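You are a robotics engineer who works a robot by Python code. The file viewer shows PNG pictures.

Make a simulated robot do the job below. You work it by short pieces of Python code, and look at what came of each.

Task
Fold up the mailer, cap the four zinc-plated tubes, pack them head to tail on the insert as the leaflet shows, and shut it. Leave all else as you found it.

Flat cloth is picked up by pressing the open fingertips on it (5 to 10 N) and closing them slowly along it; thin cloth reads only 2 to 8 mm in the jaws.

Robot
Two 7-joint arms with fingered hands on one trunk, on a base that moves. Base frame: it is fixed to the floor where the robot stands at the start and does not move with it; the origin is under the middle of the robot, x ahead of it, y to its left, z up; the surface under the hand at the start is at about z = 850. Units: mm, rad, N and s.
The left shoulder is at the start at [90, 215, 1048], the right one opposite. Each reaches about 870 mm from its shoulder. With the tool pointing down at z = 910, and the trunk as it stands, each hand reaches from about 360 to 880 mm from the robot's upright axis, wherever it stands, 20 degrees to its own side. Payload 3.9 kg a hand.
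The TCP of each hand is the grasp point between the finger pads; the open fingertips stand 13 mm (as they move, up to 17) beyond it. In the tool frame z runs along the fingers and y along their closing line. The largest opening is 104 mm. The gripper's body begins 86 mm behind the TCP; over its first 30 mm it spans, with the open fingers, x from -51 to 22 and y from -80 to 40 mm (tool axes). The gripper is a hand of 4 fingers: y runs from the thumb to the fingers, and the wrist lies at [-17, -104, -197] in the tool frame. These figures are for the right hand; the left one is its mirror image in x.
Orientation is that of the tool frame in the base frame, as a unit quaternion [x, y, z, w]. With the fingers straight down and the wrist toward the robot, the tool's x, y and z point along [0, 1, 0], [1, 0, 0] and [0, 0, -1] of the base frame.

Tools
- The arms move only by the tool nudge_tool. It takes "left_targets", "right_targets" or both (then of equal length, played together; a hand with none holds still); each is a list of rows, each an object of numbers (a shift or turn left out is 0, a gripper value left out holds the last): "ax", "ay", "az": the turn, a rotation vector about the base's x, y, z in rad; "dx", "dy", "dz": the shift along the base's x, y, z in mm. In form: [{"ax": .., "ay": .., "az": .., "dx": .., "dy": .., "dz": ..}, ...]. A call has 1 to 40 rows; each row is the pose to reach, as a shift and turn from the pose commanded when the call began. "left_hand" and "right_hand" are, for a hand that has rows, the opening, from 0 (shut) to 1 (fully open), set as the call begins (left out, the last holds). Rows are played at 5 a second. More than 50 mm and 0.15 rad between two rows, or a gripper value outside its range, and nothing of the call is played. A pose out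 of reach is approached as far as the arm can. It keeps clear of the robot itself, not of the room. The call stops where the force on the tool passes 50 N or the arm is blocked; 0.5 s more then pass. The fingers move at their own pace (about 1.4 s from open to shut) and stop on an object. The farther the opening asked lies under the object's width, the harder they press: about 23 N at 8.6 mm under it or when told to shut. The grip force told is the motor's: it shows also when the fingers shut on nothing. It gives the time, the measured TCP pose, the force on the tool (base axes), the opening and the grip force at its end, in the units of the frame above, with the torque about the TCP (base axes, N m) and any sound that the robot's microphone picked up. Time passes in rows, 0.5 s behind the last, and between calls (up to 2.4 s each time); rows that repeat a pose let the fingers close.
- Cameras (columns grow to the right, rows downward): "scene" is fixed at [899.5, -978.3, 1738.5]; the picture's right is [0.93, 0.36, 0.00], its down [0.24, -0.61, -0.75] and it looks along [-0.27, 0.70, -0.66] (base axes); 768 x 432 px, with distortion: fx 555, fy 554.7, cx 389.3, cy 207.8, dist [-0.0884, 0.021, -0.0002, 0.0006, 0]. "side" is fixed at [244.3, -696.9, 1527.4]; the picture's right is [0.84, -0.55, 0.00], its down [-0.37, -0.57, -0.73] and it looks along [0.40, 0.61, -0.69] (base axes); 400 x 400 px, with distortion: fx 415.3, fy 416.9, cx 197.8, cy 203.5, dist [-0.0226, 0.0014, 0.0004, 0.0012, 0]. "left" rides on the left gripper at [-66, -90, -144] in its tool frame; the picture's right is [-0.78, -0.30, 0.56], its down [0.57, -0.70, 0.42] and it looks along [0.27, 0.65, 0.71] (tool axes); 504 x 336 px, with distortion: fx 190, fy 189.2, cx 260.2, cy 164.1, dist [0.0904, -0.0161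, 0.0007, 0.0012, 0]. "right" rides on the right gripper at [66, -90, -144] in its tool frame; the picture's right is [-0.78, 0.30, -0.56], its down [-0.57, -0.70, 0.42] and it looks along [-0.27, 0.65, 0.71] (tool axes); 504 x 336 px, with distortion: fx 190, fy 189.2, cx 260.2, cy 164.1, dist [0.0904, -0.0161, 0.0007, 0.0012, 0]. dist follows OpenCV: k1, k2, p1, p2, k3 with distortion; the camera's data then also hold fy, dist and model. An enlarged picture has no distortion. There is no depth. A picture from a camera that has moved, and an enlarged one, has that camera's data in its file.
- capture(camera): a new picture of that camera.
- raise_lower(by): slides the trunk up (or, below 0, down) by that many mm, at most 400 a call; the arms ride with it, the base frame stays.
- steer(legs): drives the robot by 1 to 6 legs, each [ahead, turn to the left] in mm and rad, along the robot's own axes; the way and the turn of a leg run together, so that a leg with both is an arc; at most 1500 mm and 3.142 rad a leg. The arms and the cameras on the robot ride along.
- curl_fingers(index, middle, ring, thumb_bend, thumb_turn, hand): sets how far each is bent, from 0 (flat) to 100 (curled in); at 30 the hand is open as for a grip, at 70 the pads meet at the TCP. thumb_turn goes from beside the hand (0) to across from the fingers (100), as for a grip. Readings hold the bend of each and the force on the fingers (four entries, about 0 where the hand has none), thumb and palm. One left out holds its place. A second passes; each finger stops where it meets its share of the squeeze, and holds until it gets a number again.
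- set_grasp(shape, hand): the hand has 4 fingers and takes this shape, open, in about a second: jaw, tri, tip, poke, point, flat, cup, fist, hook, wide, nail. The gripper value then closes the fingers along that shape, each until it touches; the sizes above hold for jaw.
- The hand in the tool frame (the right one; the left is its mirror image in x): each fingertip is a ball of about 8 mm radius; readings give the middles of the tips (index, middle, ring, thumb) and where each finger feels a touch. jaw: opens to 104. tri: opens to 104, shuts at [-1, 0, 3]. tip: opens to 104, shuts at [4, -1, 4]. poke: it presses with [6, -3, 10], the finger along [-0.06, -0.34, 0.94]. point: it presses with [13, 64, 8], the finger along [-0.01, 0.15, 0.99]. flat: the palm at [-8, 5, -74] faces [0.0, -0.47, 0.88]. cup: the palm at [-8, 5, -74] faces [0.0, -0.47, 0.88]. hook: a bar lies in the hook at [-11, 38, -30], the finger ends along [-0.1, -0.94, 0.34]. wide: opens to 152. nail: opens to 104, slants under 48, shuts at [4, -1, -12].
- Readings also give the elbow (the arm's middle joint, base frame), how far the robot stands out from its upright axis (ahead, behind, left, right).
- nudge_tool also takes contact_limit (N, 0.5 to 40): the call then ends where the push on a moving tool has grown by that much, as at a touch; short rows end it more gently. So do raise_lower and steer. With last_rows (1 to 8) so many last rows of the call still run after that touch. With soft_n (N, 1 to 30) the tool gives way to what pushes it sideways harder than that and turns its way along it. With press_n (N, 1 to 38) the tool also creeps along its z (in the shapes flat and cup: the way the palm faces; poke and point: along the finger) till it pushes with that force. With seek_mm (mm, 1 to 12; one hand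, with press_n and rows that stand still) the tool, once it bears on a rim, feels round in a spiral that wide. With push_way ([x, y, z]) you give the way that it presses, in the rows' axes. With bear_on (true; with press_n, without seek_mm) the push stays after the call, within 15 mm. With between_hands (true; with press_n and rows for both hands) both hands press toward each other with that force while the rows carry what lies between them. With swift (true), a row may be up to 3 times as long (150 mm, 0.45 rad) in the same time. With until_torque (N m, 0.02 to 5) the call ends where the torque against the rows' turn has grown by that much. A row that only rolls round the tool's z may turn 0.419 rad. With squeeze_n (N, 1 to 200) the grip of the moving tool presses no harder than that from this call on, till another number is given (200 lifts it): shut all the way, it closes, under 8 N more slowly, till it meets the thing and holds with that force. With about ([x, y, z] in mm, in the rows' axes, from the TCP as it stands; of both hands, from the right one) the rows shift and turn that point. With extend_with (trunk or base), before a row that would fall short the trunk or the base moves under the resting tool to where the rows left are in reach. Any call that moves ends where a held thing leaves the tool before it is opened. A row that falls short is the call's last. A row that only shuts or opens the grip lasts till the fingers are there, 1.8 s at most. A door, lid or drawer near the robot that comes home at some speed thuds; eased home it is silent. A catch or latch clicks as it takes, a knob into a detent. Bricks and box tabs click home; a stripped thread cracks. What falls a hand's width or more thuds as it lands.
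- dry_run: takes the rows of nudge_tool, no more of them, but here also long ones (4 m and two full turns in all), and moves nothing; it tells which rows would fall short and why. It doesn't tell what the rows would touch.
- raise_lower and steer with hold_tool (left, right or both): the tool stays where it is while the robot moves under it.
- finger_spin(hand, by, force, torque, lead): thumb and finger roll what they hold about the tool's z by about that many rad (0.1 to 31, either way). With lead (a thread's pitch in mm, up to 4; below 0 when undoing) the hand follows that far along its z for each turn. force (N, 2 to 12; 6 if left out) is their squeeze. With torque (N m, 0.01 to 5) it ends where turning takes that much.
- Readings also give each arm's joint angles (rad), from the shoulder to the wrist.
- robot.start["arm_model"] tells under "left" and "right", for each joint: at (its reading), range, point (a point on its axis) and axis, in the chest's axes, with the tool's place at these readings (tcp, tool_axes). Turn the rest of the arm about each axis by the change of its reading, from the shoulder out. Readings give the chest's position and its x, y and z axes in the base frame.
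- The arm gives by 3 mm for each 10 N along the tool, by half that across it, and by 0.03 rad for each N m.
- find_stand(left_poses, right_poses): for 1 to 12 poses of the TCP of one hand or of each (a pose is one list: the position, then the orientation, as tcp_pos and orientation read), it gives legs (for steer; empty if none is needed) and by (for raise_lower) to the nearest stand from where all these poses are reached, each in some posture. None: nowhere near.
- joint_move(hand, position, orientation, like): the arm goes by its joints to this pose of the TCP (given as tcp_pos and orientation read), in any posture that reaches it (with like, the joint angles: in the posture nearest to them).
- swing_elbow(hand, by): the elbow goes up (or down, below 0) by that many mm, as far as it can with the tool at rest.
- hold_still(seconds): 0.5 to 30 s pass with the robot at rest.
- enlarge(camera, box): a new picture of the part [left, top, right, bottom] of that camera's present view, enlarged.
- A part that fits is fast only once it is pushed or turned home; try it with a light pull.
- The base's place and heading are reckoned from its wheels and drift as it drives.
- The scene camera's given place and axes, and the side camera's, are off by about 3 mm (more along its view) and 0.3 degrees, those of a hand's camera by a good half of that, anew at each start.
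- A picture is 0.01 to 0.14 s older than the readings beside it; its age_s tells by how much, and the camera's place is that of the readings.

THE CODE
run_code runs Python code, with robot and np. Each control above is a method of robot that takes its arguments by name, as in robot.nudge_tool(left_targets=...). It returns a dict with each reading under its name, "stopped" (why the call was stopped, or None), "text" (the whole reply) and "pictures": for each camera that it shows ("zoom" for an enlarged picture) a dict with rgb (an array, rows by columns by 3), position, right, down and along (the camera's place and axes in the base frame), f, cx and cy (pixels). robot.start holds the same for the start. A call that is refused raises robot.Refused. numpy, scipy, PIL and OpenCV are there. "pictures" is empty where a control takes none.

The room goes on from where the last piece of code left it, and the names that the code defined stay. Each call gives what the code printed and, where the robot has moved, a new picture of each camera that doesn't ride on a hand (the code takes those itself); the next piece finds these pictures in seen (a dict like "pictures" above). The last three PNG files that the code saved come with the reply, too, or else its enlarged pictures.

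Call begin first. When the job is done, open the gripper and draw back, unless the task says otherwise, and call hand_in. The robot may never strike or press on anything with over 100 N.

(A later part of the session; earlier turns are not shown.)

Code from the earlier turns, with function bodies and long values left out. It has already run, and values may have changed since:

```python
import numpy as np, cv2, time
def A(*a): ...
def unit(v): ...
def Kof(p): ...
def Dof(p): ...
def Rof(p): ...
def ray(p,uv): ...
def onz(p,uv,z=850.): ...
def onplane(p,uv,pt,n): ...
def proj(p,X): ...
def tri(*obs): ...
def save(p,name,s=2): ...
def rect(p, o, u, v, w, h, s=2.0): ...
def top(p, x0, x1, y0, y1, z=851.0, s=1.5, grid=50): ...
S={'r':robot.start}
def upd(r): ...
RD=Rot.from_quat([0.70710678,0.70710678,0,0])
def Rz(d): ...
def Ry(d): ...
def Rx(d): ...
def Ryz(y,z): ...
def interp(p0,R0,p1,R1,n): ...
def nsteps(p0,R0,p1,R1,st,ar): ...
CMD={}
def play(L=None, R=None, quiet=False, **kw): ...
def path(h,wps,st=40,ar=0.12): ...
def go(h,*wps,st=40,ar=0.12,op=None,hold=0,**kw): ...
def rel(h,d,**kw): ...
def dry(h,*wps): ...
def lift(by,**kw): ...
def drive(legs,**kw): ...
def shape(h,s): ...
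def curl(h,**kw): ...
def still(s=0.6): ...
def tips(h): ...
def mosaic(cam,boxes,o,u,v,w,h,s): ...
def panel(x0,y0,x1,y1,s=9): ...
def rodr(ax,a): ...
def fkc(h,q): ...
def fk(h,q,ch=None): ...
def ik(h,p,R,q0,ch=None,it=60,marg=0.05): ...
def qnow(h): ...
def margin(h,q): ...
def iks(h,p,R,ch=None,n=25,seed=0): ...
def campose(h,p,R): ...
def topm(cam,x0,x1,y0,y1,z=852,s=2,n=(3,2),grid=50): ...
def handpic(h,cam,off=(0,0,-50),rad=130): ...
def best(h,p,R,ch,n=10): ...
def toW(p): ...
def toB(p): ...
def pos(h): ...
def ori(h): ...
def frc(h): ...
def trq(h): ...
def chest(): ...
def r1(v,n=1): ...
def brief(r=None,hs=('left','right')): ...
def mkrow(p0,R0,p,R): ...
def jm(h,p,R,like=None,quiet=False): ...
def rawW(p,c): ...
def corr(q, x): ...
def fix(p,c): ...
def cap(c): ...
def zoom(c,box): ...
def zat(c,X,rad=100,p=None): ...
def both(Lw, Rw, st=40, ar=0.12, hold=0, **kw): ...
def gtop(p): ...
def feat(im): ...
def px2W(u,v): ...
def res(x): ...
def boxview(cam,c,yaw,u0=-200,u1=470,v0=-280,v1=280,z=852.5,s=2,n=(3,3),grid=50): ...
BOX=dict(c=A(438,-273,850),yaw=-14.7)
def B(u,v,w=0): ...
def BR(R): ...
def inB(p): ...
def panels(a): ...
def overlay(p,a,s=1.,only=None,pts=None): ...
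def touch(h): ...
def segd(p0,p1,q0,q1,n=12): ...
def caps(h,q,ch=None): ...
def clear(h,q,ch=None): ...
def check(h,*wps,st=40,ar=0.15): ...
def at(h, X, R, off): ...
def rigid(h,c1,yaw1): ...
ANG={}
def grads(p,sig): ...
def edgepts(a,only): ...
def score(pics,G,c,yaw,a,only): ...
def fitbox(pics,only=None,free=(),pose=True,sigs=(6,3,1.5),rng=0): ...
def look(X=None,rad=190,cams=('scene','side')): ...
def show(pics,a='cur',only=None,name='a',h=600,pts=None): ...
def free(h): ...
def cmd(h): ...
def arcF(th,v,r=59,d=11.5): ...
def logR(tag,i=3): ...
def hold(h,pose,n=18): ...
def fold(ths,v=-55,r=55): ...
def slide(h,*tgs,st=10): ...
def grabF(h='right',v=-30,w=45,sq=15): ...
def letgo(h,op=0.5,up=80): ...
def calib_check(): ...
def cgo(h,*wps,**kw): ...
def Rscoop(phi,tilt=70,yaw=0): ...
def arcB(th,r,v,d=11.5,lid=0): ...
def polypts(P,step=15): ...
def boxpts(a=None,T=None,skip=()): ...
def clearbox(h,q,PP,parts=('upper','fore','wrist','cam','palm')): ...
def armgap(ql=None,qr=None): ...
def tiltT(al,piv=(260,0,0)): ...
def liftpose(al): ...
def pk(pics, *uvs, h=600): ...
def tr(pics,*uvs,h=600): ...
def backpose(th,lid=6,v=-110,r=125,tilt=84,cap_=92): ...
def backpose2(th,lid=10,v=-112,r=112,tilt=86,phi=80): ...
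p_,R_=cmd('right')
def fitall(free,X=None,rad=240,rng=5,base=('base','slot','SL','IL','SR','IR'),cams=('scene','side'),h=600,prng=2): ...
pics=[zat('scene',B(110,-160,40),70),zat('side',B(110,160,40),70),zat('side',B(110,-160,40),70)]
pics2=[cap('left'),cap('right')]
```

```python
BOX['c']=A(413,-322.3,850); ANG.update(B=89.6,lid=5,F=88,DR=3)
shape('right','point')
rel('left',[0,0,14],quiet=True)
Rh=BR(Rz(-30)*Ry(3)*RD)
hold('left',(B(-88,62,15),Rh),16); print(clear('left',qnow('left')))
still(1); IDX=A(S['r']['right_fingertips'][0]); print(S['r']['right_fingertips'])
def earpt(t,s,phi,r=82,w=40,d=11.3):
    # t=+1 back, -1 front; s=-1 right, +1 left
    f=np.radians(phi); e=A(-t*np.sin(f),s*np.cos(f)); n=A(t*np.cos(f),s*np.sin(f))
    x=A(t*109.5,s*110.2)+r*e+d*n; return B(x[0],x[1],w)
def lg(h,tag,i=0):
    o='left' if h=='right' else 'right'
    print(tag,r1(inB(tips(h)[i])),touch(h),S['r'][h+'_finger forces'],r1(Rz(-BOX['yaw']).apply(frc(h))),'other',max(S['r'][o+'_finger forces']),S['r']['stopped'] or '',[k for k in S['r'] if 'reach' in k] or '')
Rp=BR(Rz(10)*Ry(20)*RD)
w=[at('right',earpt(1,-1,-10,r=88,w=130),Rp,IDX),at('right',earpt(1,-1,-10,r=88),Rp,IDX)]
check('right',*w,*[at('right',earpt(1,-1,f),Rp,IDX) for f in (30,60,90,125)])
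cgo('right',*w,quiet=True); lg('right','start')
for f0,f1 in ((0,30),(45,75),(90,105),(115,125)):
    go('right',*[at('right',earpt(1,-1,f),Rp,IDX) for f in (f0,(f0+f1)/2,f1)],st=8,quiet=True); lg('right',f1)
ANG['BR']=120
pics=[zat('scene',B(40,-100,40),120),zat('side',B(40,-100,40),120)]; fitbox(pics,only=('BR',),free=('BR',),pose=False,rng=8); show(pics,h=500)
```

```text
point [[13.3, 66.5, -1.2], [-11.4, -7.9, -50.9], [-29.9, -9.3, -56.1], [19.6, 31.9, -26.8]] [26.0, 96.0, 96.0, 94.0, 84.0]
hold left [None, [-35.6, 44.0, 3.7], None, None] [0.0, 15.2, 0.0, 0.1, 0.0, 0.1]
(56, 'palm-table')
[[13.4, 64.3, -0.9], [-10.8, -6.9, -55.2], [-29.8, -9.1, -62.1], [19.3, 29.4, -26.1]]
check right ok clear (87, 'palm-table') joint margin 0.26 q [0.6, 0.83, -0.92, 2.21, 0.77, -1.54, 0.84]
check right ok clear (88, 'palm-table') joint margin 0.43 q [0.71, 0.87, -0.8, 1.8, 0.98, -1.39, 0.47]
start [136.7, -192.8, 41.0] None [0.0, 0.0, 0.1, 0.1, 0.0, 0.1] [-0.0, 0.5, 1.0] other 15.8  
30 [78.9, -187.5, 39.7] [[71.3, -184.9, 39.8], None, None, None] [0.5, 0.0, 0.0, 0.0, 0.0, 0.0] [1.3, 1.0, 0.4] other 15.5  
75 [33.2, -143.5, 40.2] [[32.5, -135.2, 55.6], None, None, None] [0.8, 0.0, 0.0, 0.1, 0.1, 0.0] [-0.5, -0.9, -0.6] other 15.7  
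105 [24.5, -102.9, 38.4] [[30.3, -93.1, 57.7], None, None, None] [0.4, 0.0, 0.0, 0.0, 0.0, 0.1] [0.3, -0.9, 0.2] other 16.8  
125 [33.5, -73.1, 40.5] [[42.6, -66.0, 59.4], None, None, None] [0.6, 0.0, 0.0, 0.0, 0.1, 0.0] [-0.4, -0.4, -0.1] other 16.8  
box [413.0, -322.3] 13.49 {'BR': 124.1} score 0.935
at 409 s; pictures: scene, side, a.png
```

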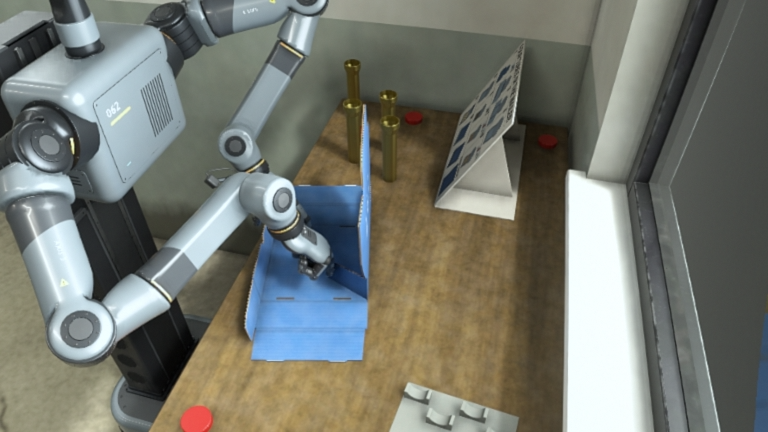

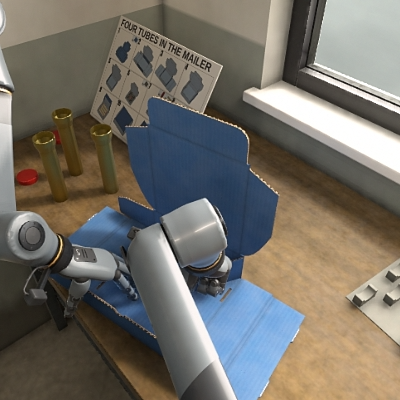

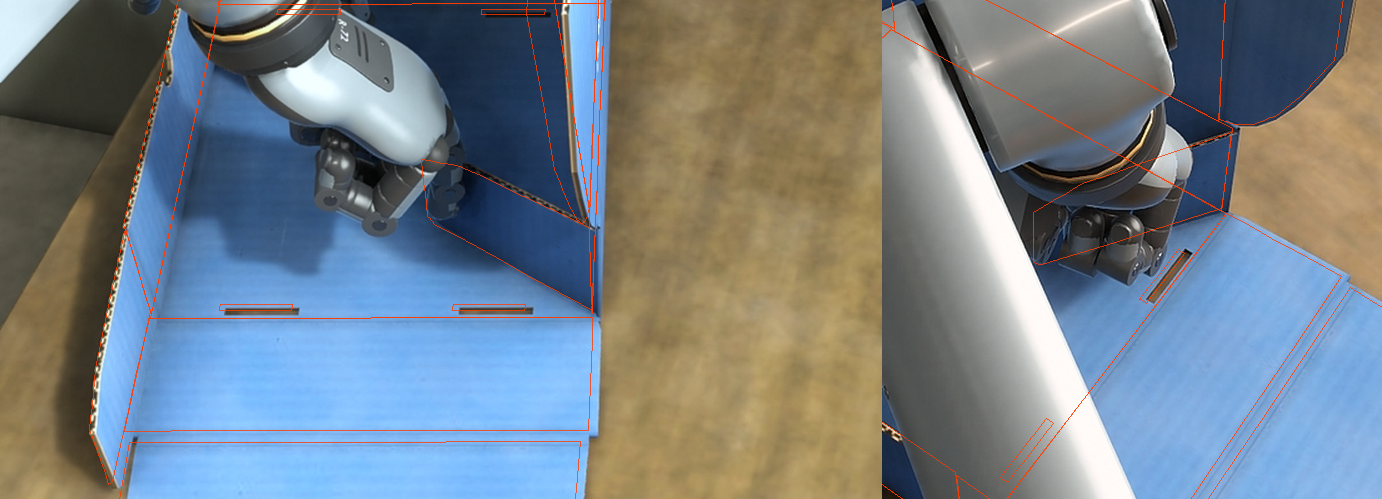

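```python
go('right',*[at('right',earpt(1,-1,f),Rp,IDX) for f in (110,95,80,65)],st=10,quiet=True); lg('right','back')
go('right',at('right',earpt(1,-1,65,w=110),Rp,IDX),quiet=True)
Rp2=BR(Rz(65)*Ry(15)*RD)
w=[at('right',earpt(-1,-1,-10,r=88,w=120),Rp2,IDX),at('right',earpt(-1,-1,-10,r=88),Rp2,IDX)]
check('right',*w,*[at('right',earpt(-1,-1,f),Rp2,IDX) for f in (30,60,90,125)])
cgo('right',w[0],quiet=True)
ANG['BR']=90
pics=fitall(['BR','B','F'],X=B(0,-60,40),rad=170,rng=8,h=500,prng=3)
```

```text
back [37.8, -155.1, 43.0] None [0.0, 0.1, 0.0, 0.0, 0.0, 0.1] [1.1, -0.7, -0.1] other 17.2  
check right IK FAIL clear (86, 'palm-table') joint margin 0.05 q [0.18, 0.42, -0.41, 2.2, 0.78, -1.81, -0.54]
check right IK FAIL clear (157, 'palm-table') joint margin 0.05 q [-0.01, 0.57, 0.13, 2.46, 1.19, -1.96, -0.65]
Traceback (most recent call last):
  File "code60", line 7, in <module>
    cgo('right',w[0],quiet=True)
    ~~~^^^^^^^^^^^^^^^^^^^^^^^^^
  File "code42", line 3, in cgo
    if not check(h,*wps): raise RuntimeError('check failed')
                          ^^^^^^^^^^^^^^^^^^^^^^^^^^^^^^^^^^
RuntimeError: check failed
at 412 s; pictures: scene, side
```

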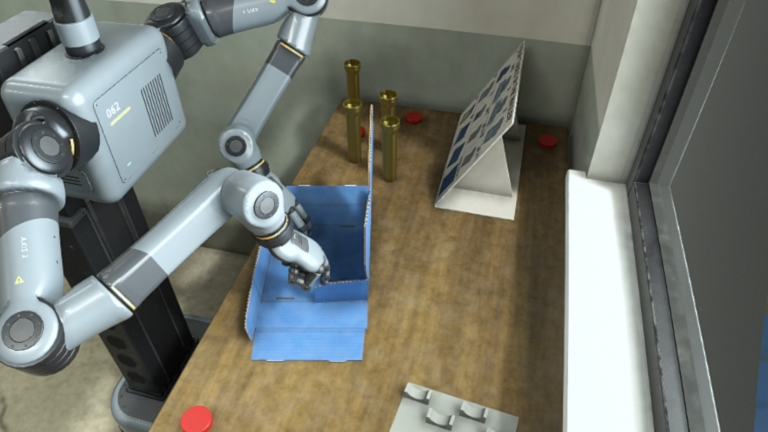

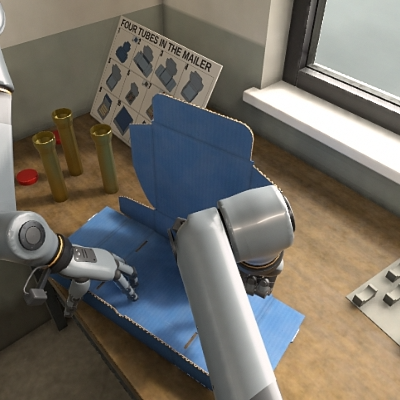

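```python
rel('left',[0,0,14],quiet=True)
r=upd(robot.raise_lower(by=100,hold_tool='both')); CMD.clear(); print(qnow('left'),qnow('right'),chest()[0])
cgo('right',(B(-60,-260,150),Rp2),quiet=True)
ANG['BR']=90
pics=fitall(['BR','B','F'],X=B(0,-60,40),rad=170,rng=8,h=500,prng=3)
hold('left',(B(-88,62,15),Rh),16); print(clear('left',qnow('left')))
w=[at('right',earpt(-1,-1,-10,r=88,w=120),Rp2,IDX),at('right',earpt(-1,-1,-10,r=88),Rp2,IDX)]
check('right',*w,*[at('right',earpt(-1,-1,f),Rp2,IDX) for f in (30,60,90,125)])
```

```text
[ 1.6  0.6 -2.6  2.2  0.  -1.   2.6] [ 0.5  1.  -0.8  2.2  0.8 -1.4  0.7] [ -29.7 -340.4 1329.7]
check right ok clear (158, 'palm-table') joint margin 0.31 q [0.38, 1.33, -0.62, 2.18, 1.47, -1.16, -0.58]
box [417.6, -325.5] 13.33 {} score 0.771
box [417.6, -325.5] 13.33 {'BR': 85.3} score 0.635
box [417.6, -325.5] 13.33 {'B': 84.4} score 0.689
box [417.6, -325.5] 13.33 {'F': 85.9} score 0.709
hold left [None, [-30.5, 38.9, 3.2], None, None] [0.0, 18.3, 0.0, 0.0, 0.1, 0.0]
(53, 'palm-table')
check right ok clear (86, 'palm-table') joint margin 0.11 q [0.42, 0.92, -0.92, 2.06, 1.01, -1.15, -0.36]
at 422 s; pictures: scene, side, a.png
```

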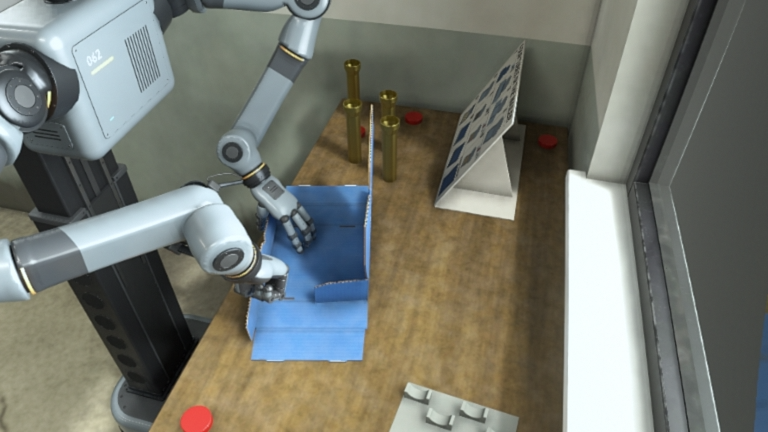

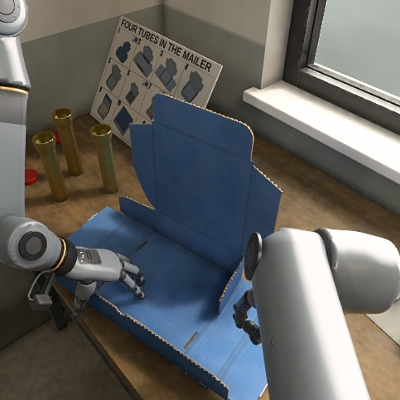

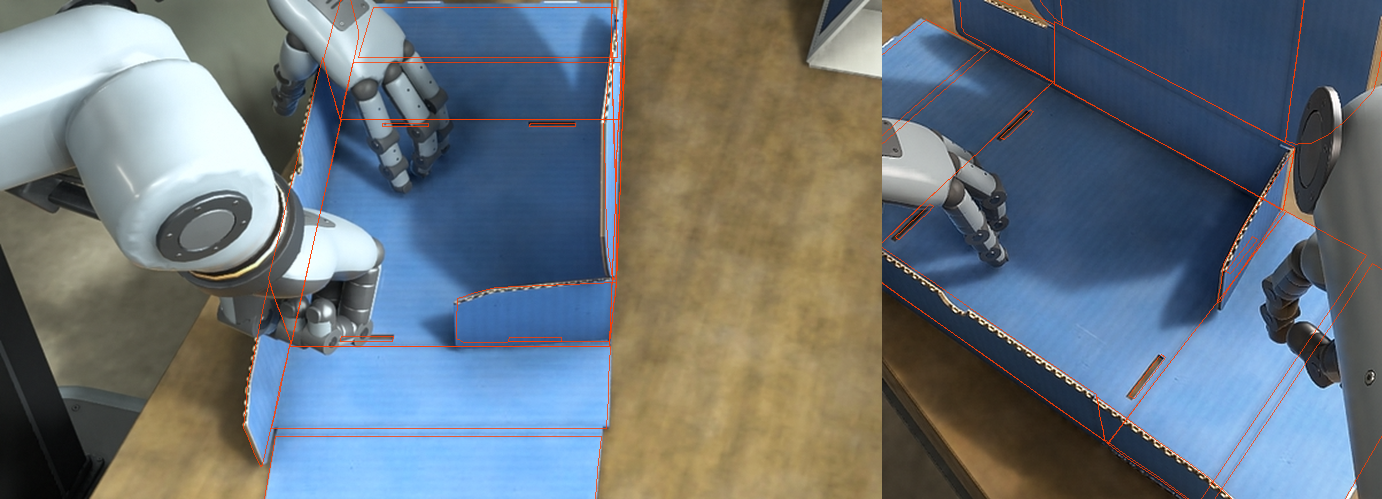

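```python
cgo('right',*w,quiet=True); lg('right','start')
for f0,f1 in ((0,30),(45,75),(90,105),(115,126)):
    go('right',*[at('right',earpt(-1,-1,f),Rp2,IDX) for f in (f0,(f0+f1)/2,f1)],st=8,quiet=True); lg('right',f1)
print(armgap())
go('right',*[at('right',earpt(-1,-1,f),Rp2,IDX) for f in (110,95,80,65)],st=10,quiet=True); lg('right','back')
go('right',at('right',earpt(-1,-1,65,w=110),Rp2,IDX),quiet=True)
cgo('right',(B(-40,-330,130),BR(Rz(70)*RD)),quiet=True)
shape('right','nail'); go('right',None,op=0.42,hold=5,quiet=True); curl('right',index=0,middle=0,ring=0); still(8); print(S['r']['right_fingertips'])
ANG['FR']=88
pics=fitall(['FR','BR','B','F'],X=B(0,-60,40),rad=170,rng=8,h=500,prng=3)
```

```text
check right ok clear (86, 'palm-table') joint margin 0.11 q [0.07, 1.4, -0.7, 2.25, 1.25, -0.9, -0.62]
start [-136.3, -197.8, 39.0] None [0.0, 0.1, 0.0, 0.0, 0.1, 0.1] [-1.3, -0.0, -0.7] other 15.7  
30 [-77.0, -190.7, 39.2] [[-68.1, -184.8, 56.3], None, None, None] [0.5, 0.0, 0.1, 0.0, 0.0, 0.0] [-0.9, -0.6, 0.1] other 16.7  
75 [-30.5, -144.5, 37.9] [[-28.4, -136.5, 55.2], None, None, None] [0.4, 0.1, 0.0, 0.0, 0.0, 0.0] [-0.5, -0.9, 0.1] other 16.3  
105 [-29.7, -101.6, 41.5] [[-30.2, -92.3, 57.9], None, None, None] [0.5, 0.0, 0.0, 0.1, 0.1, 0.0] [-0.7, -0.8, 0.3] other 16.8  
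126 [-39.6, -75.1, 40.5] [[-43.4, -67.0, 56.0], None, None, None] [0.7, 0.0, 0.0, 0.1, 0.0, 0.1] [0.6, -0.2, 0.2] other 15.7  
(87, 'palm-palm')
back [-43.3, -157.1, 39.6] None [0.1, 0.0, 0.1, 0.0, 0.0, 0.1] [0.0, 0.6, 0.3] other 14.8  
check right ok clear (159, 'palm-table') joint margin 0.45 q [0.31, 1.27, -0.47, 1.79, 1.85, -1.18, -1.17]
nail [[12.0, 56.9, 3.7], [-11.1, -4.1, -46.3], [-30.0, -7.3, -54.7], [2.3, -51.8, 4.0]] [32.0, 93.0, 96.0, 36.0, 97.0]
[[10.7, 38.9, -6.1], [-11.3, -0.2, -32.2], [-29.6, -3.5, -40.0], [0.8, -30.9, -12.9]] [50.0, 84.0, 87.0, 41.0, 100.0] [0.1, 0.0, 0.0, 0.0, 0.1, 0.0]
[[17.0, 94.7, -23.9], [-10.5, 104.3, -17.5], [-38.2, 94.8, -20.8], [0.8, -30.9, -12.9]]
box [417.6, -326.4] 13.57 {} score 0.719
box [417.6, -326.4] 13.57 {'FR': 82.7} score 0.732
box [417.6, -326.4] 13.57 {'BR': 83.9} score 0.736
box [417.6, -326.4] 13.57 {'B': 84.4} score 0.736
box [417.6, -326.4] 13.57 {'F': 85.6} score 0.736
at 451 s; pictures: scene, side, a.png
```

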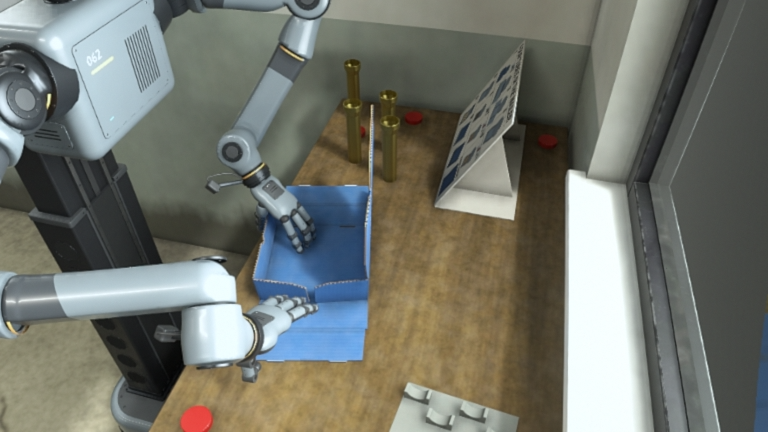

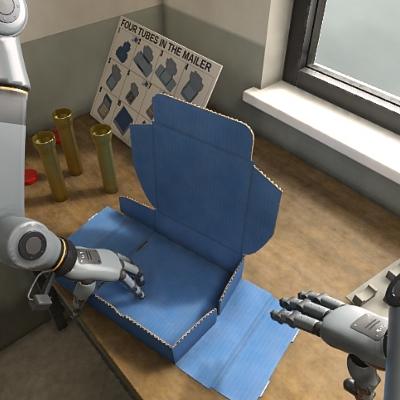

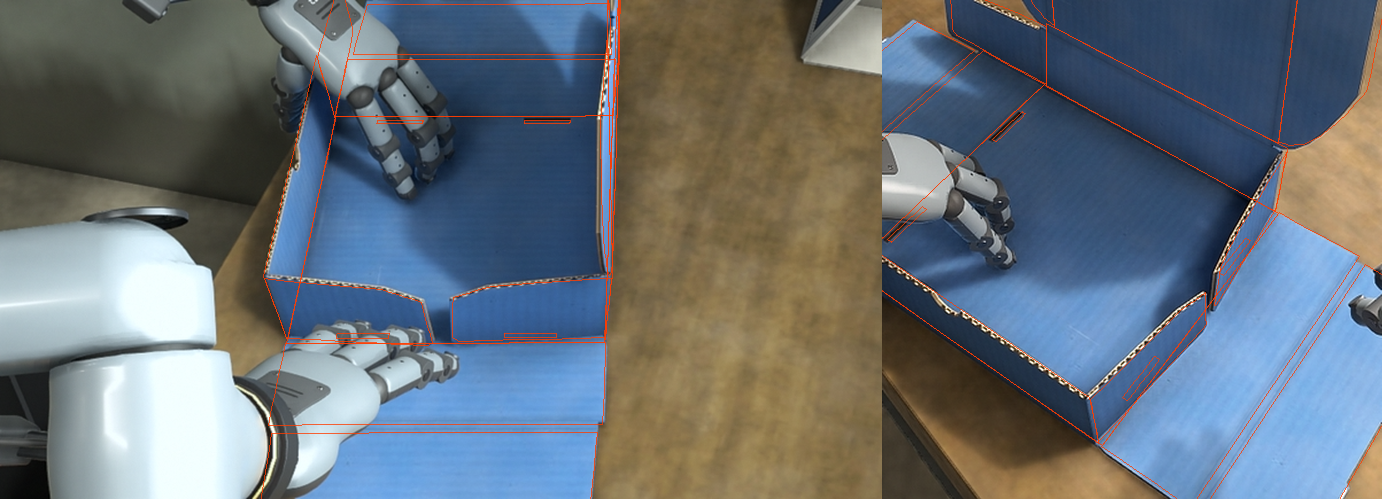

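```python
THB=A(S['r']['right_fingertips'][3])
Rt=BR(Rz(75)*Ry(-18)*RD)
cgo('right',at('right',B(-55,-285,60),Rt,THB),at('right',B(-55,-278,14),Rt,THB),quiet=True); print([r1(inB(t)) for t in tips('right')])
rel('left',[0,0,30],quiet=True)
cgo('left',(B(-113,-15,47),BR(RD)),quiet=True)
go('left',None,op=0,hold=7,squeeze_n=23,quiet=True); print(touch('left'),S['r']['left_finger forces'],qnow('left'))
G0=inB(pos('left'))
def liftpose(al,k=0.5): return (B(*tiltT(al,(109,0,0))(G0)),BR(Ry(al*k)*RD))
go('left',liftpose(5),liftpose(10),st=8)
pics=look(B(0,-150,40),170); show(pics,a=None,h=500)
```

```text
check right ok clear (52, 'palm-table') joint margin 0.75 q [0.24, 0.92, -0.51, 1.5, 1.94, -1.16, -1.56]
[[-40.1, -162.4, 64.1], [-10.4, -159.1, 62.7], [14.9, -174.7, 64.7], [-53.7, -278.7, 14.8]]
check left ok clear (80, 'palm-table') joint margin 0.22 q [1.29, 0.39, -2.08, 2.13, 0.47, -1.6, 2.59]
[[-125.0, -21.4, 46.1], [-123.2, -3.3, 45.8], None, [-126.1, -15.5, 44.9]] [12.6, 2.9, 0.0, 0.0, 15.4, 0.0] [ 1.2  0.4 -2.   2.1  0.4 -1.6  2.5]
t 463.9 stopped: None
  left p [322.6, -364.7, 932.6] y [0.97, 0.23, -0.09] z [-0.09, -0.02, -1.0] F [0.4, 0.0, -0.8] op 0.0 g 23.2 ff [12.7, 2.3, 0.0, 0.1, 15.1, 0.1]
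   left_touch : [[-6.1, -12.3, 0.0], [11.3, -13.4, 1.5], None, [-1.1, -15.9, 2.0]]
at 464 s; pictures: scene, side, a.png
```

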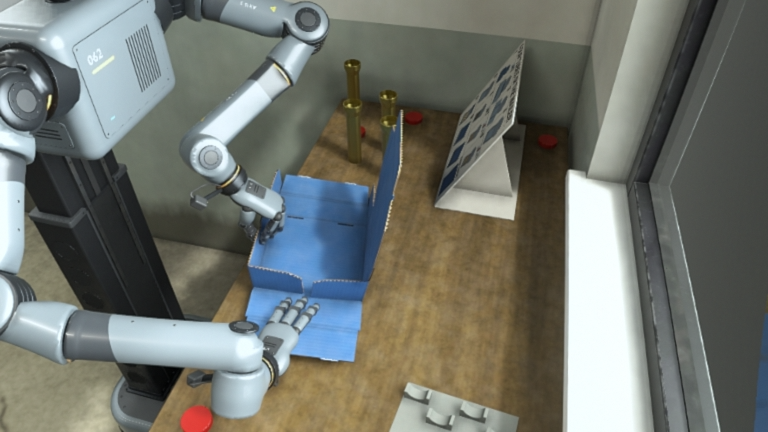

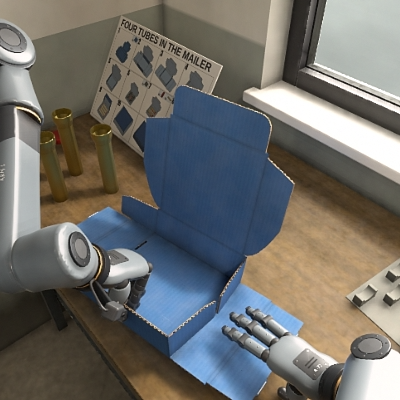

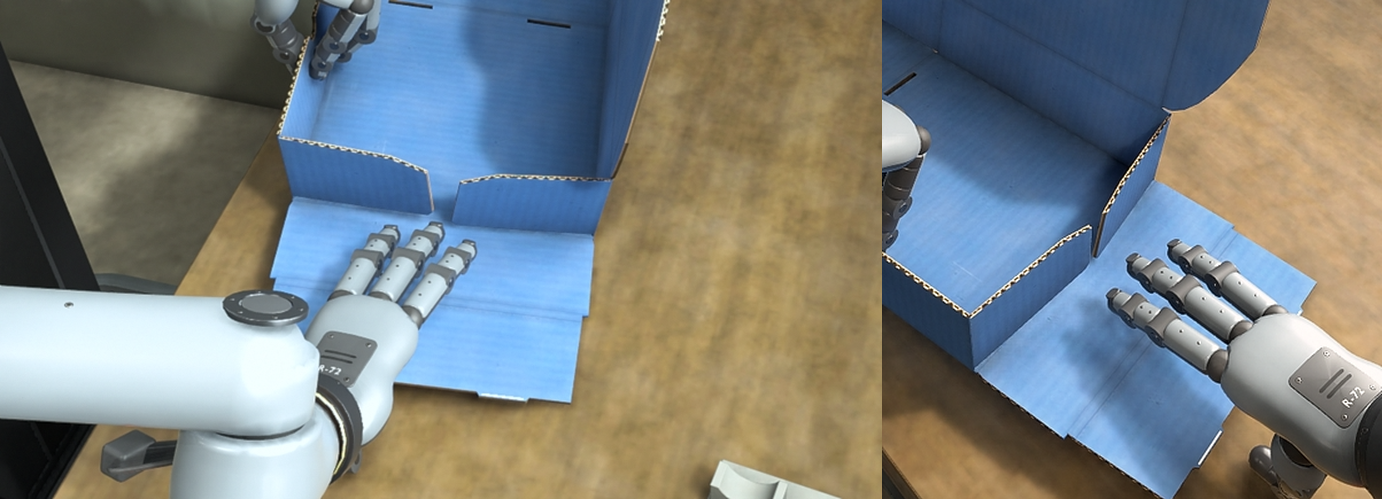

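```python
go('left',liftpose(13),st=8,quiet=True)
go('right',at('right',B(-58,-278,12.5),Rt,THB),quiet=True)
z1=zat('right',tips('right')[3],70)
go('right',at('right',B(-58,-241,12.5),Rt,THB),st=6,contact_limit=3,quiet=True); lg('right','in',3)
z2=zat('right',tips('right')[3],70)
show([z1,z2],a=None,h=450)
```

```text
in [-58.6, -239.0, 11.6] None [0.0, 0.1, 0.0, 0.1, 0.1, 0.0] [-0.4, -0.1, 1.3] other 14.9
at 468 s; pictures: scene, side, a.png
```

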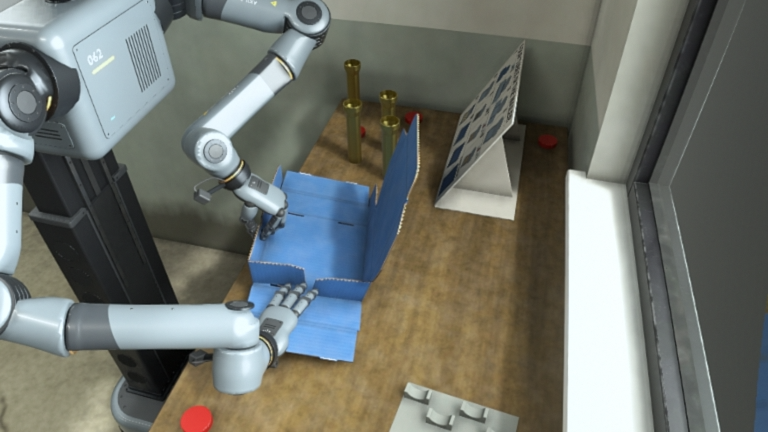

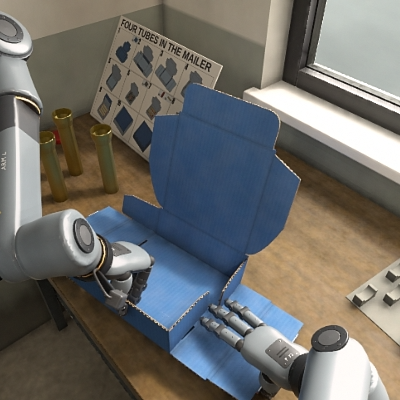

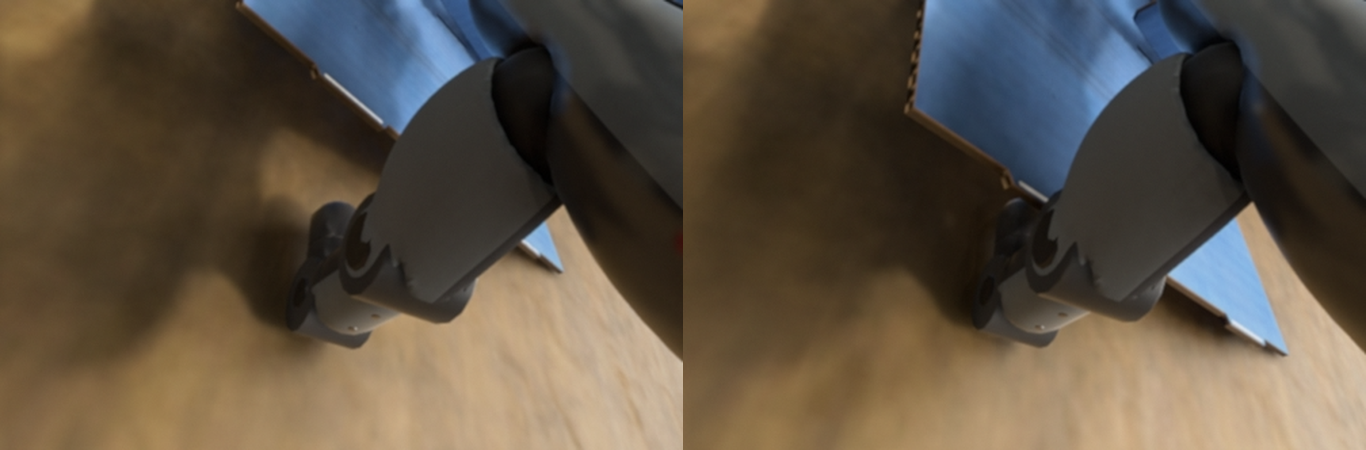

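```python
go('left',liftpose(8),liftpose(4),liftpose(0.2),st=8,quiet=True); lg('right','down',3)
go('left',None,op=1,hold=6,quiet=True)
Rh=BR(Rz(-30)*Ry(3)*RD)
cgo('left',(B(-94,52,45),Rh),quiet=True)
hold('left',(B(-94,52,15),Rh),17); lg('right','held',3)
ANG.update(SR=8,IR=3); BOX['c']=B(-8,0,0)
pics=fitall([('SR','IR')],X=B(0,-100,40),rad=190,rng=4,h=500,prng=6,base=('base','slot','SL','IL','F','B'))
```

```text
down [-58.6, -239.1, 11.2] [None, None, None, [-59.0, -237.7, 19.0]] [0.1, 0.0, 0.0, 0.1, 0.9, 0.1] [-1.6, -0.1, -1.0] other 15.5  
check left ok clear (82, 'palm-table') joint margin 0.25 q [1.35, 0.77, -2.3, 2.26, 0.01, -1.14, 2.22]
hold left [None, [-36.3, 28.9, 3.5], None, None] [0.1, 16.6, 0.0, 0.0, 0.0, 0.0]
held [-60.0, -240.3, 12.0] [None, None, None, [-60.1, -238.9, 20.6]] [0.1, 0.3, 0.0, 0.0, 0.8, 0.1] [0.9, -0.4, -0.7] other 16.6  
box [408.7, -328.8] 11.63 {} score 0.924
box [408.7, -328.8] 11.63 {'SR': 5.8, 'IR': 9.6} score 0.729
at 480 s; pictures: scene, side, a.png
```

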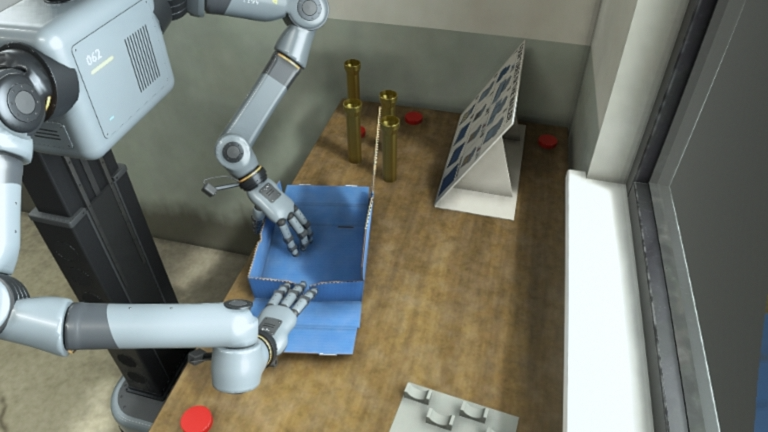

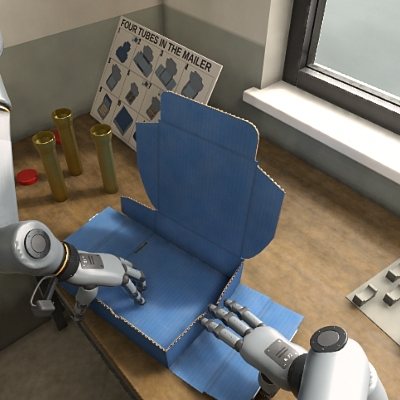

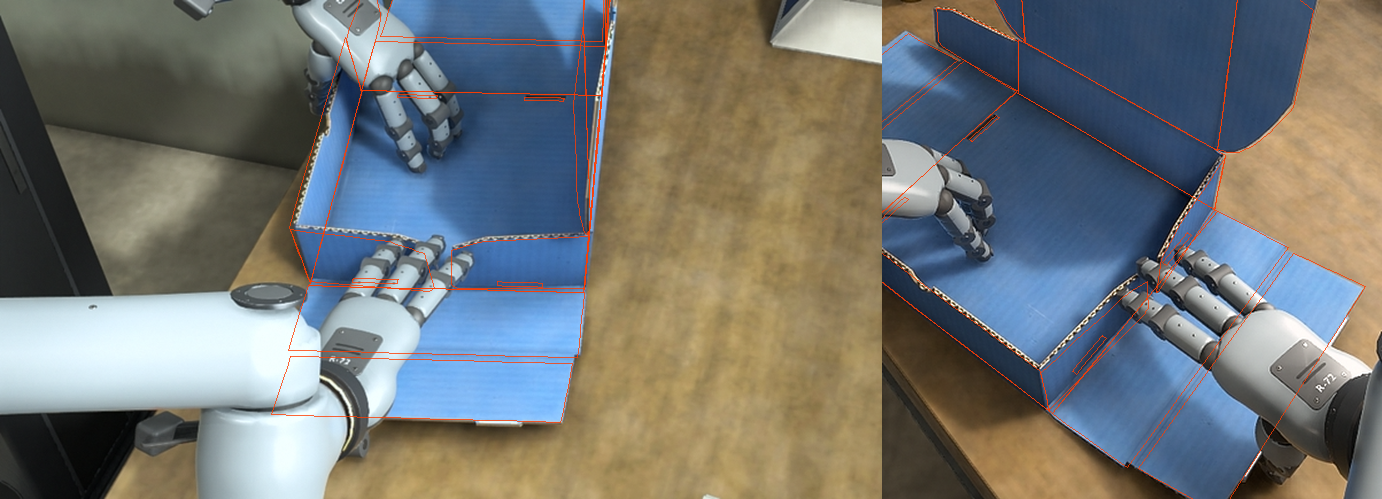

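```python
def sidept(s,Sa,Ia,u,r=50,d=11.5):
    a=np.radians(Sa); b=np.radians(Sa+Ia/2); c=np.radians(Sa+Ia)
    o=113+67.5*np.cos(a)+6.5*np.cos(b)+r*np.cos(c)+d*np.sin(c); w=2.8+67.5*np.sin(a)+6.5*np.sin(b)+r*np.sin(c)-d*np.cos(c)
    return B(u,s*o,w)
Rt=BR(Rz(75)*Ry(-22)*RD)
seq=[(12,18),(22,26),(35,28),(50,28),(65,28),(80,28)]
check('right',*[at('right',sidept(-1,a,b,-45),Rt,THB) for a,b in seq+[(90,45)]])
for a,b in seq:
    go('right',at('right',sidept(-1,a,b,-48),Rt,THB),st=7,ar=0.06,quiet=True); lg('right',(a,b),3)
ANG.update(SR=80,IR=28)
pics=fitall([('SR','IR')],X=B(0,-100,60),rad=190,rng=8,h=500,prng=3,base=('base','slot','SL','IL','F','B'))
```

```text
check right ok clear (74, 'palm-table') joint margin 0.39 q [0.26, 0.95, -0.68, 2.13, 1.62, -0.81, -0.91]
(12, 18) [-49.6, -234.9, 34.3] [None, None, None, [-51.0, -232.1, 41.2]] [0.0, 0.0, 0.0, 0.1, 1.1, 0.1] [-1.1, -1.3, -0.6] other 17.2  
(22, 26) [-48.9, -223.1, 59.2] [None, None, None, [-47.9, -218.0, 64.6]] [0.0, 0.0, 0.0, 0.1, 1.8, 0.0] [-1.4, -1.8, -1.6] other 17.6  
(35, 28) [-49.8, -207.9, 83.9] [None, None, None, [-48.6, -202.4, 88.4]] [0.0, 0.1, 0.0, 0.0, 1.3, 0.0] [0.4, -1.3, -1.4] other 17.1  
(50, 28) [-50.2, -183.3, 103.7] [None, None, None, [-50.6, -174.7, 106.8]] [0.0, 0.0, 0.1, 0.0, 1.4, 0.0] [-0.0, -0.9, -1.9] other 17.3  
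(65, 28) [-48.7, -152.8, 119.0] [None, None, None, [-51.5, -143.0, 116.3]] [0.0, 0.0, 0.0, 0.0, 1.4, 0.0] [0.1, -1.2, -0.8] other 16.6  
(80, 28) [-49.3, -121.4, 125.1] [None, None, None, [-52.7, -111.7, 119.0]] [0.0, 0.0, 0.0, 0.1, 1.4, 0.0] [1.0, -0.9, 0.1] other 16.4  
box [407.1, -329.3] 11.69 {} score 0.829
box [407.1, -329.3] 11.69 {'SR': 87.8, 'IR': 14.1} score 0.698
at 491 s; pictures: scene, side, a.png
```

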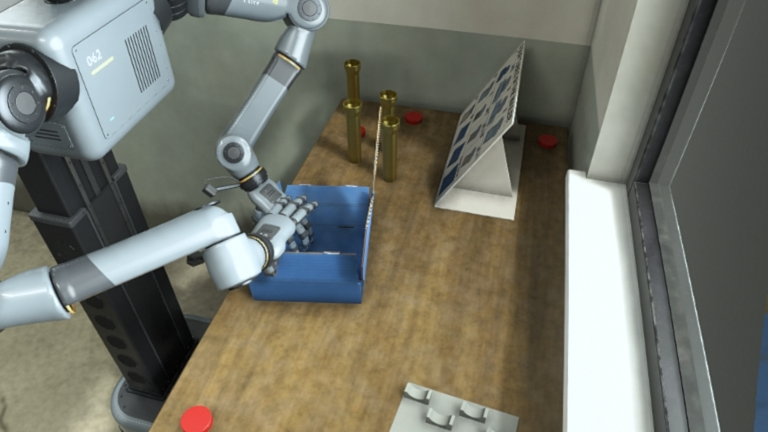

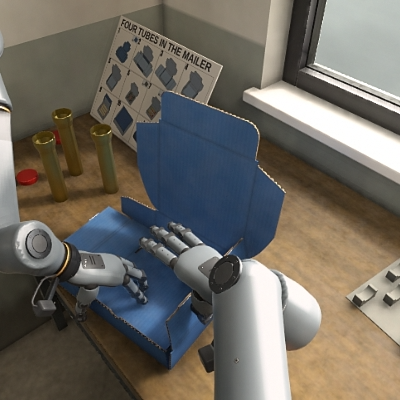

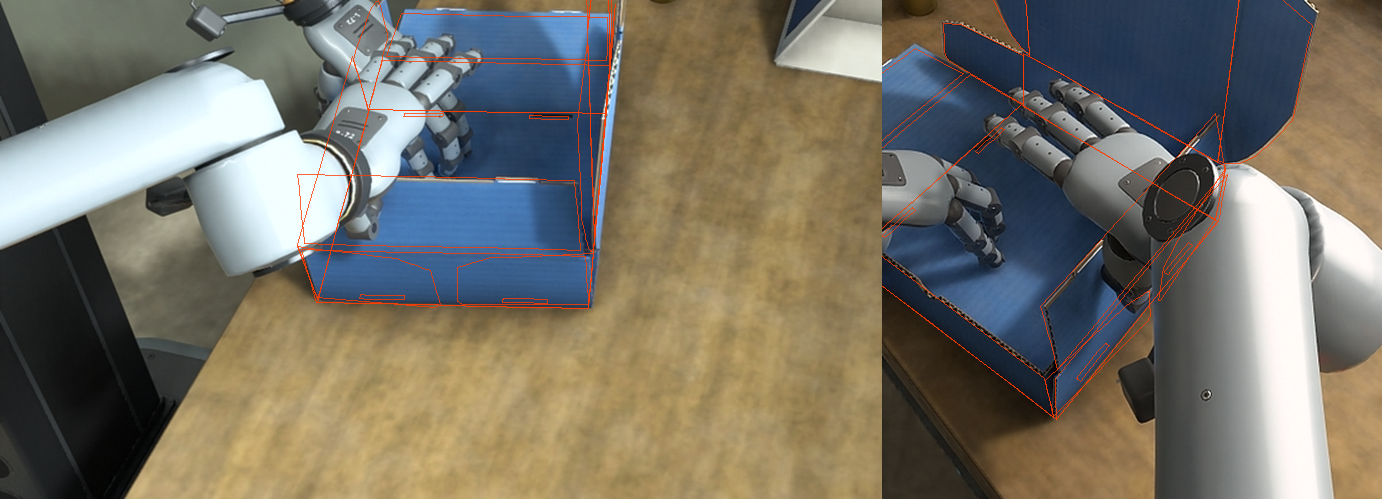

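```python
for a,b,u_,pt in ((90,30,-35,-20),(90,50,-20,-17),(90,70,-5,-14),(90,90,0,-10),(90,105,0,-8)):
    Rt=BR(Rz(75)*Ry(pt)*RD)
    cgo('right',at('right',sidept(-1,a,b,u_,r=48),Rt,THB),st=6,ar=0.06,quiet=True); lg('right',(a,b),3)
print(armgap())
ANG.update(SR=88,IR=100)
pics=fitall([('SR','IR')],X=B(0,-60,60),rad=150,rng=6,h=500,prng=3,base=('base','slot','SL','IL','F','B'))
```

```text
check right ok clear (162, 'palm-table') joint margin 0.4 q [0.27, 0.96, -0.66, 2.11, 1.62, -0.85, -0.89]
(90, 30) [-37.1, -98.5, 125.6] [None, None, None, [-40.0, -89.5, 117.5]] [0.1, 0.0, 0.1, 0.0, 2.5, 0.0] [-1.3, -2.8, 1.2] other 15.9  
check right ok clear (153, 'palm-table') joint margin 0.45 q [0.35, 0.89, -0.74, 2.07, 1.5, -0.86, -0.8]
(90, 50) [-22.0, -82.0, 116.6] [None, None, None, [-25.0, -73.8, 108.6]] [0.0, 0.0, 0.1, 0.0, 2.9, 0.1] [-1.0, -1.9, 2.6] other 16.3  
check right ok clear (138, 'palm-table') joint margin 0.52 q [0.41, 0.82, -0.81, 2.0, 1.41, -0.88, -0.74]
(90, 70) [-6.1, -67.7, 103.3] [None, None, None, [-9.8, -58.9, 95.7]] [0.1, 0.0, 0.0, 0.1, 3.2, 0.1] [-1.6, -2.3, 2.9] other 16.1  
check right ok clear (119, 'palm-table') joint margin 0.56 q [0.45, 0.77, -0.87, 1.95, 1.31, -0.89, -0.68]
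(90, 90) [-2.0, -61.3, 84.2] [None, None, None, [-4.9, -61.9, 75.4]] [0.0, 0.0, 0.0, 0.0, 3.0, 0.0] [-0.3, -3.1, 3.4] other 15.3  
check right ok clear (105, 'palm-table') joint margin 0.59 q [0.46, 0.75, -0.9, 1.92, 1.27, -0.9, -0.66]
(90, 105) [-1.2, -58.5, 72.4] [None, None, None, [-3.6, -81.0, 66.6]] [0.0, 0.1, 0.1, 0.0, 3.9, 0.0] [-1.0, -0.7, 3.8] other 17.5  
(35, 'palm-palm')
box [410.2, -328.7] 11.82 {} score 0.771
box [410.2, -328.7] 11.82 {'SR': 91.5, 'IR': 96.8} score 0.589
at 501 s; pictures: scene, side, a.png
```

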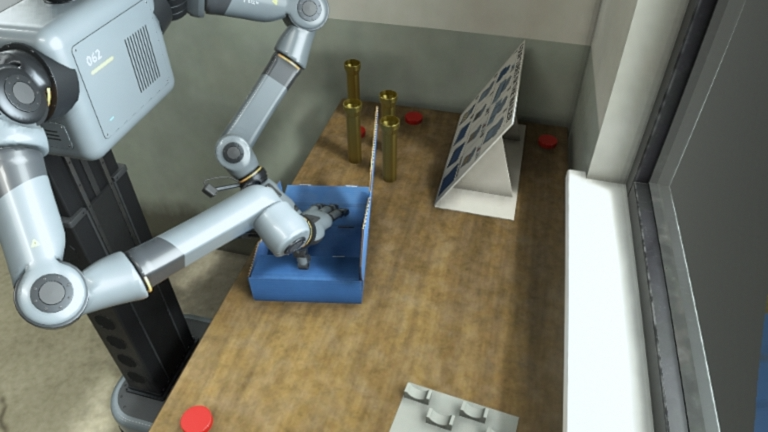

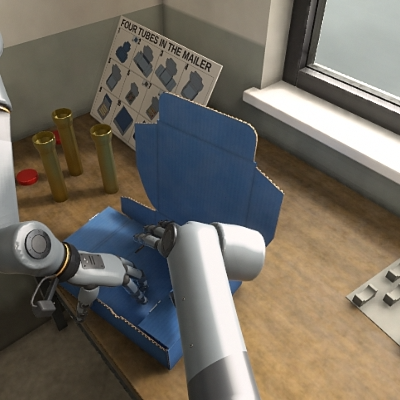

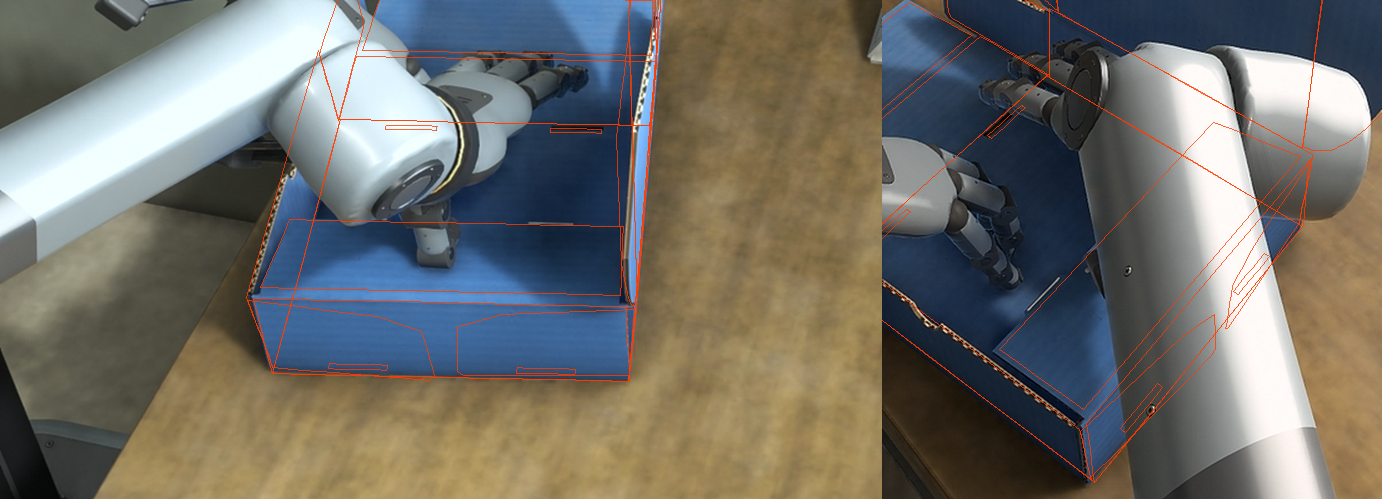

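```python
Rt=BR(Rz(75)*Ry(-15)*RD)
for a,b in ((90,85),(86,65),(78,52),(68,45),(58,40)):
    cgo('right',at('right',sidept(-1,a,b,0,r=48),Rt,THB),st=8,ar=0.06,quiet=True); lg('right',(a,b),3)
cgo('right',cmd('right')[0]+Rz(BOX['yaw']).apply([0,-50,60]),quiet=True)
shape('right','jaw'); go('right',None,op=1,hold=5,quiet=True)
ANG.update(SR=68,IR=55)
pics=fitall([('SR','IR')],X=B(0,-80,60),rad=170,rng=14,h=500,prng=3,base=('base','slot','SL','IL','F','B'))
```

```text
check right ok clear (127, 'palm-table') joint margin 0.58 q [0.43, 0.79, -0.82, 1.93, 1.43, -0.86, -0.79]
(90, 85) [-1.2, -63.6, 88.6] [None, None, None, [-4.6, -60.8, 80.1]] [0.0, 0.0, 0.0, 0.1, 1.7, 0.0] [0.4, -0.6, 2.3] other 17.7  
check right ok clear (145, 'palm-table') joint margin 0.54 q [0.42, 0.83, -0.77, 1.97, 1.48, -0.89, -0.79]
(86, 65) [-2.3, -77.8, 108.8] [None, None, None, [-4.6, -68.7, 101.2]] [0.1, 0.0, 0.0, 0.0, 0.7, 0.0] [-0.1, -0.6, 0.7] other 18.2  
check right ok clear (155, 'palm-table') joint margin 0.54 q [0.42, 0.89, -0.73, 1.98, 1.56, -0.91, -0.84]
(78, 52) [-1.3, -104.1, 117.5] None [0.1, 0.0, 0.1, 0.0, 0.2, 0.1] [-0.0, -0.7, 0.3] other 16.8  
check right ok clear (157, 'palm-table') joint margin 0.56 q [0.4, 0.93, -0.69, 1.96, 1.64, -0.94, -0.91]
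(68, 45) [-0.2, -129.9, 121.4] None [0.0, 0.0, 0.0, 0.0, 0.1, 0.0] [-0.1, -0.1, -0.5] other 17.1  
check right ok clear (152, 'palm-table') joint margin 0.59 q [0.38, 0.95, -0.65, 1.92, 1.7, -0.97, -0.99]
(58, 40) [-1.4, -155.8, 116.7] None [0.1, 0.0, 0.0, 0.0, 0.0, 0.0] [0.2, -0.2, 0.6] other 18.3  
check right ok clear (182, 'palm-table') joint margin 0.57 q [0.38, 1.08, -0.49, 1.94, 1.87, -1.09, -1.01]
jaw [[11.0, 60.7, 2.0], [-12.0, 61.3, 2.7], [-36.2, 67.6, -3.1], [0.4, -59.2, 2.3]] [31.0, 29.0, 24.0, 34.0, 98.0]
box [410.2, -330.1] 11.61 {} score 0.859
box [410.2, -330.1] 11.61 {'SR': 68.8, 'IR': 66.7} score 0.699
at 511 s; pictures: scene, side, a.png
```

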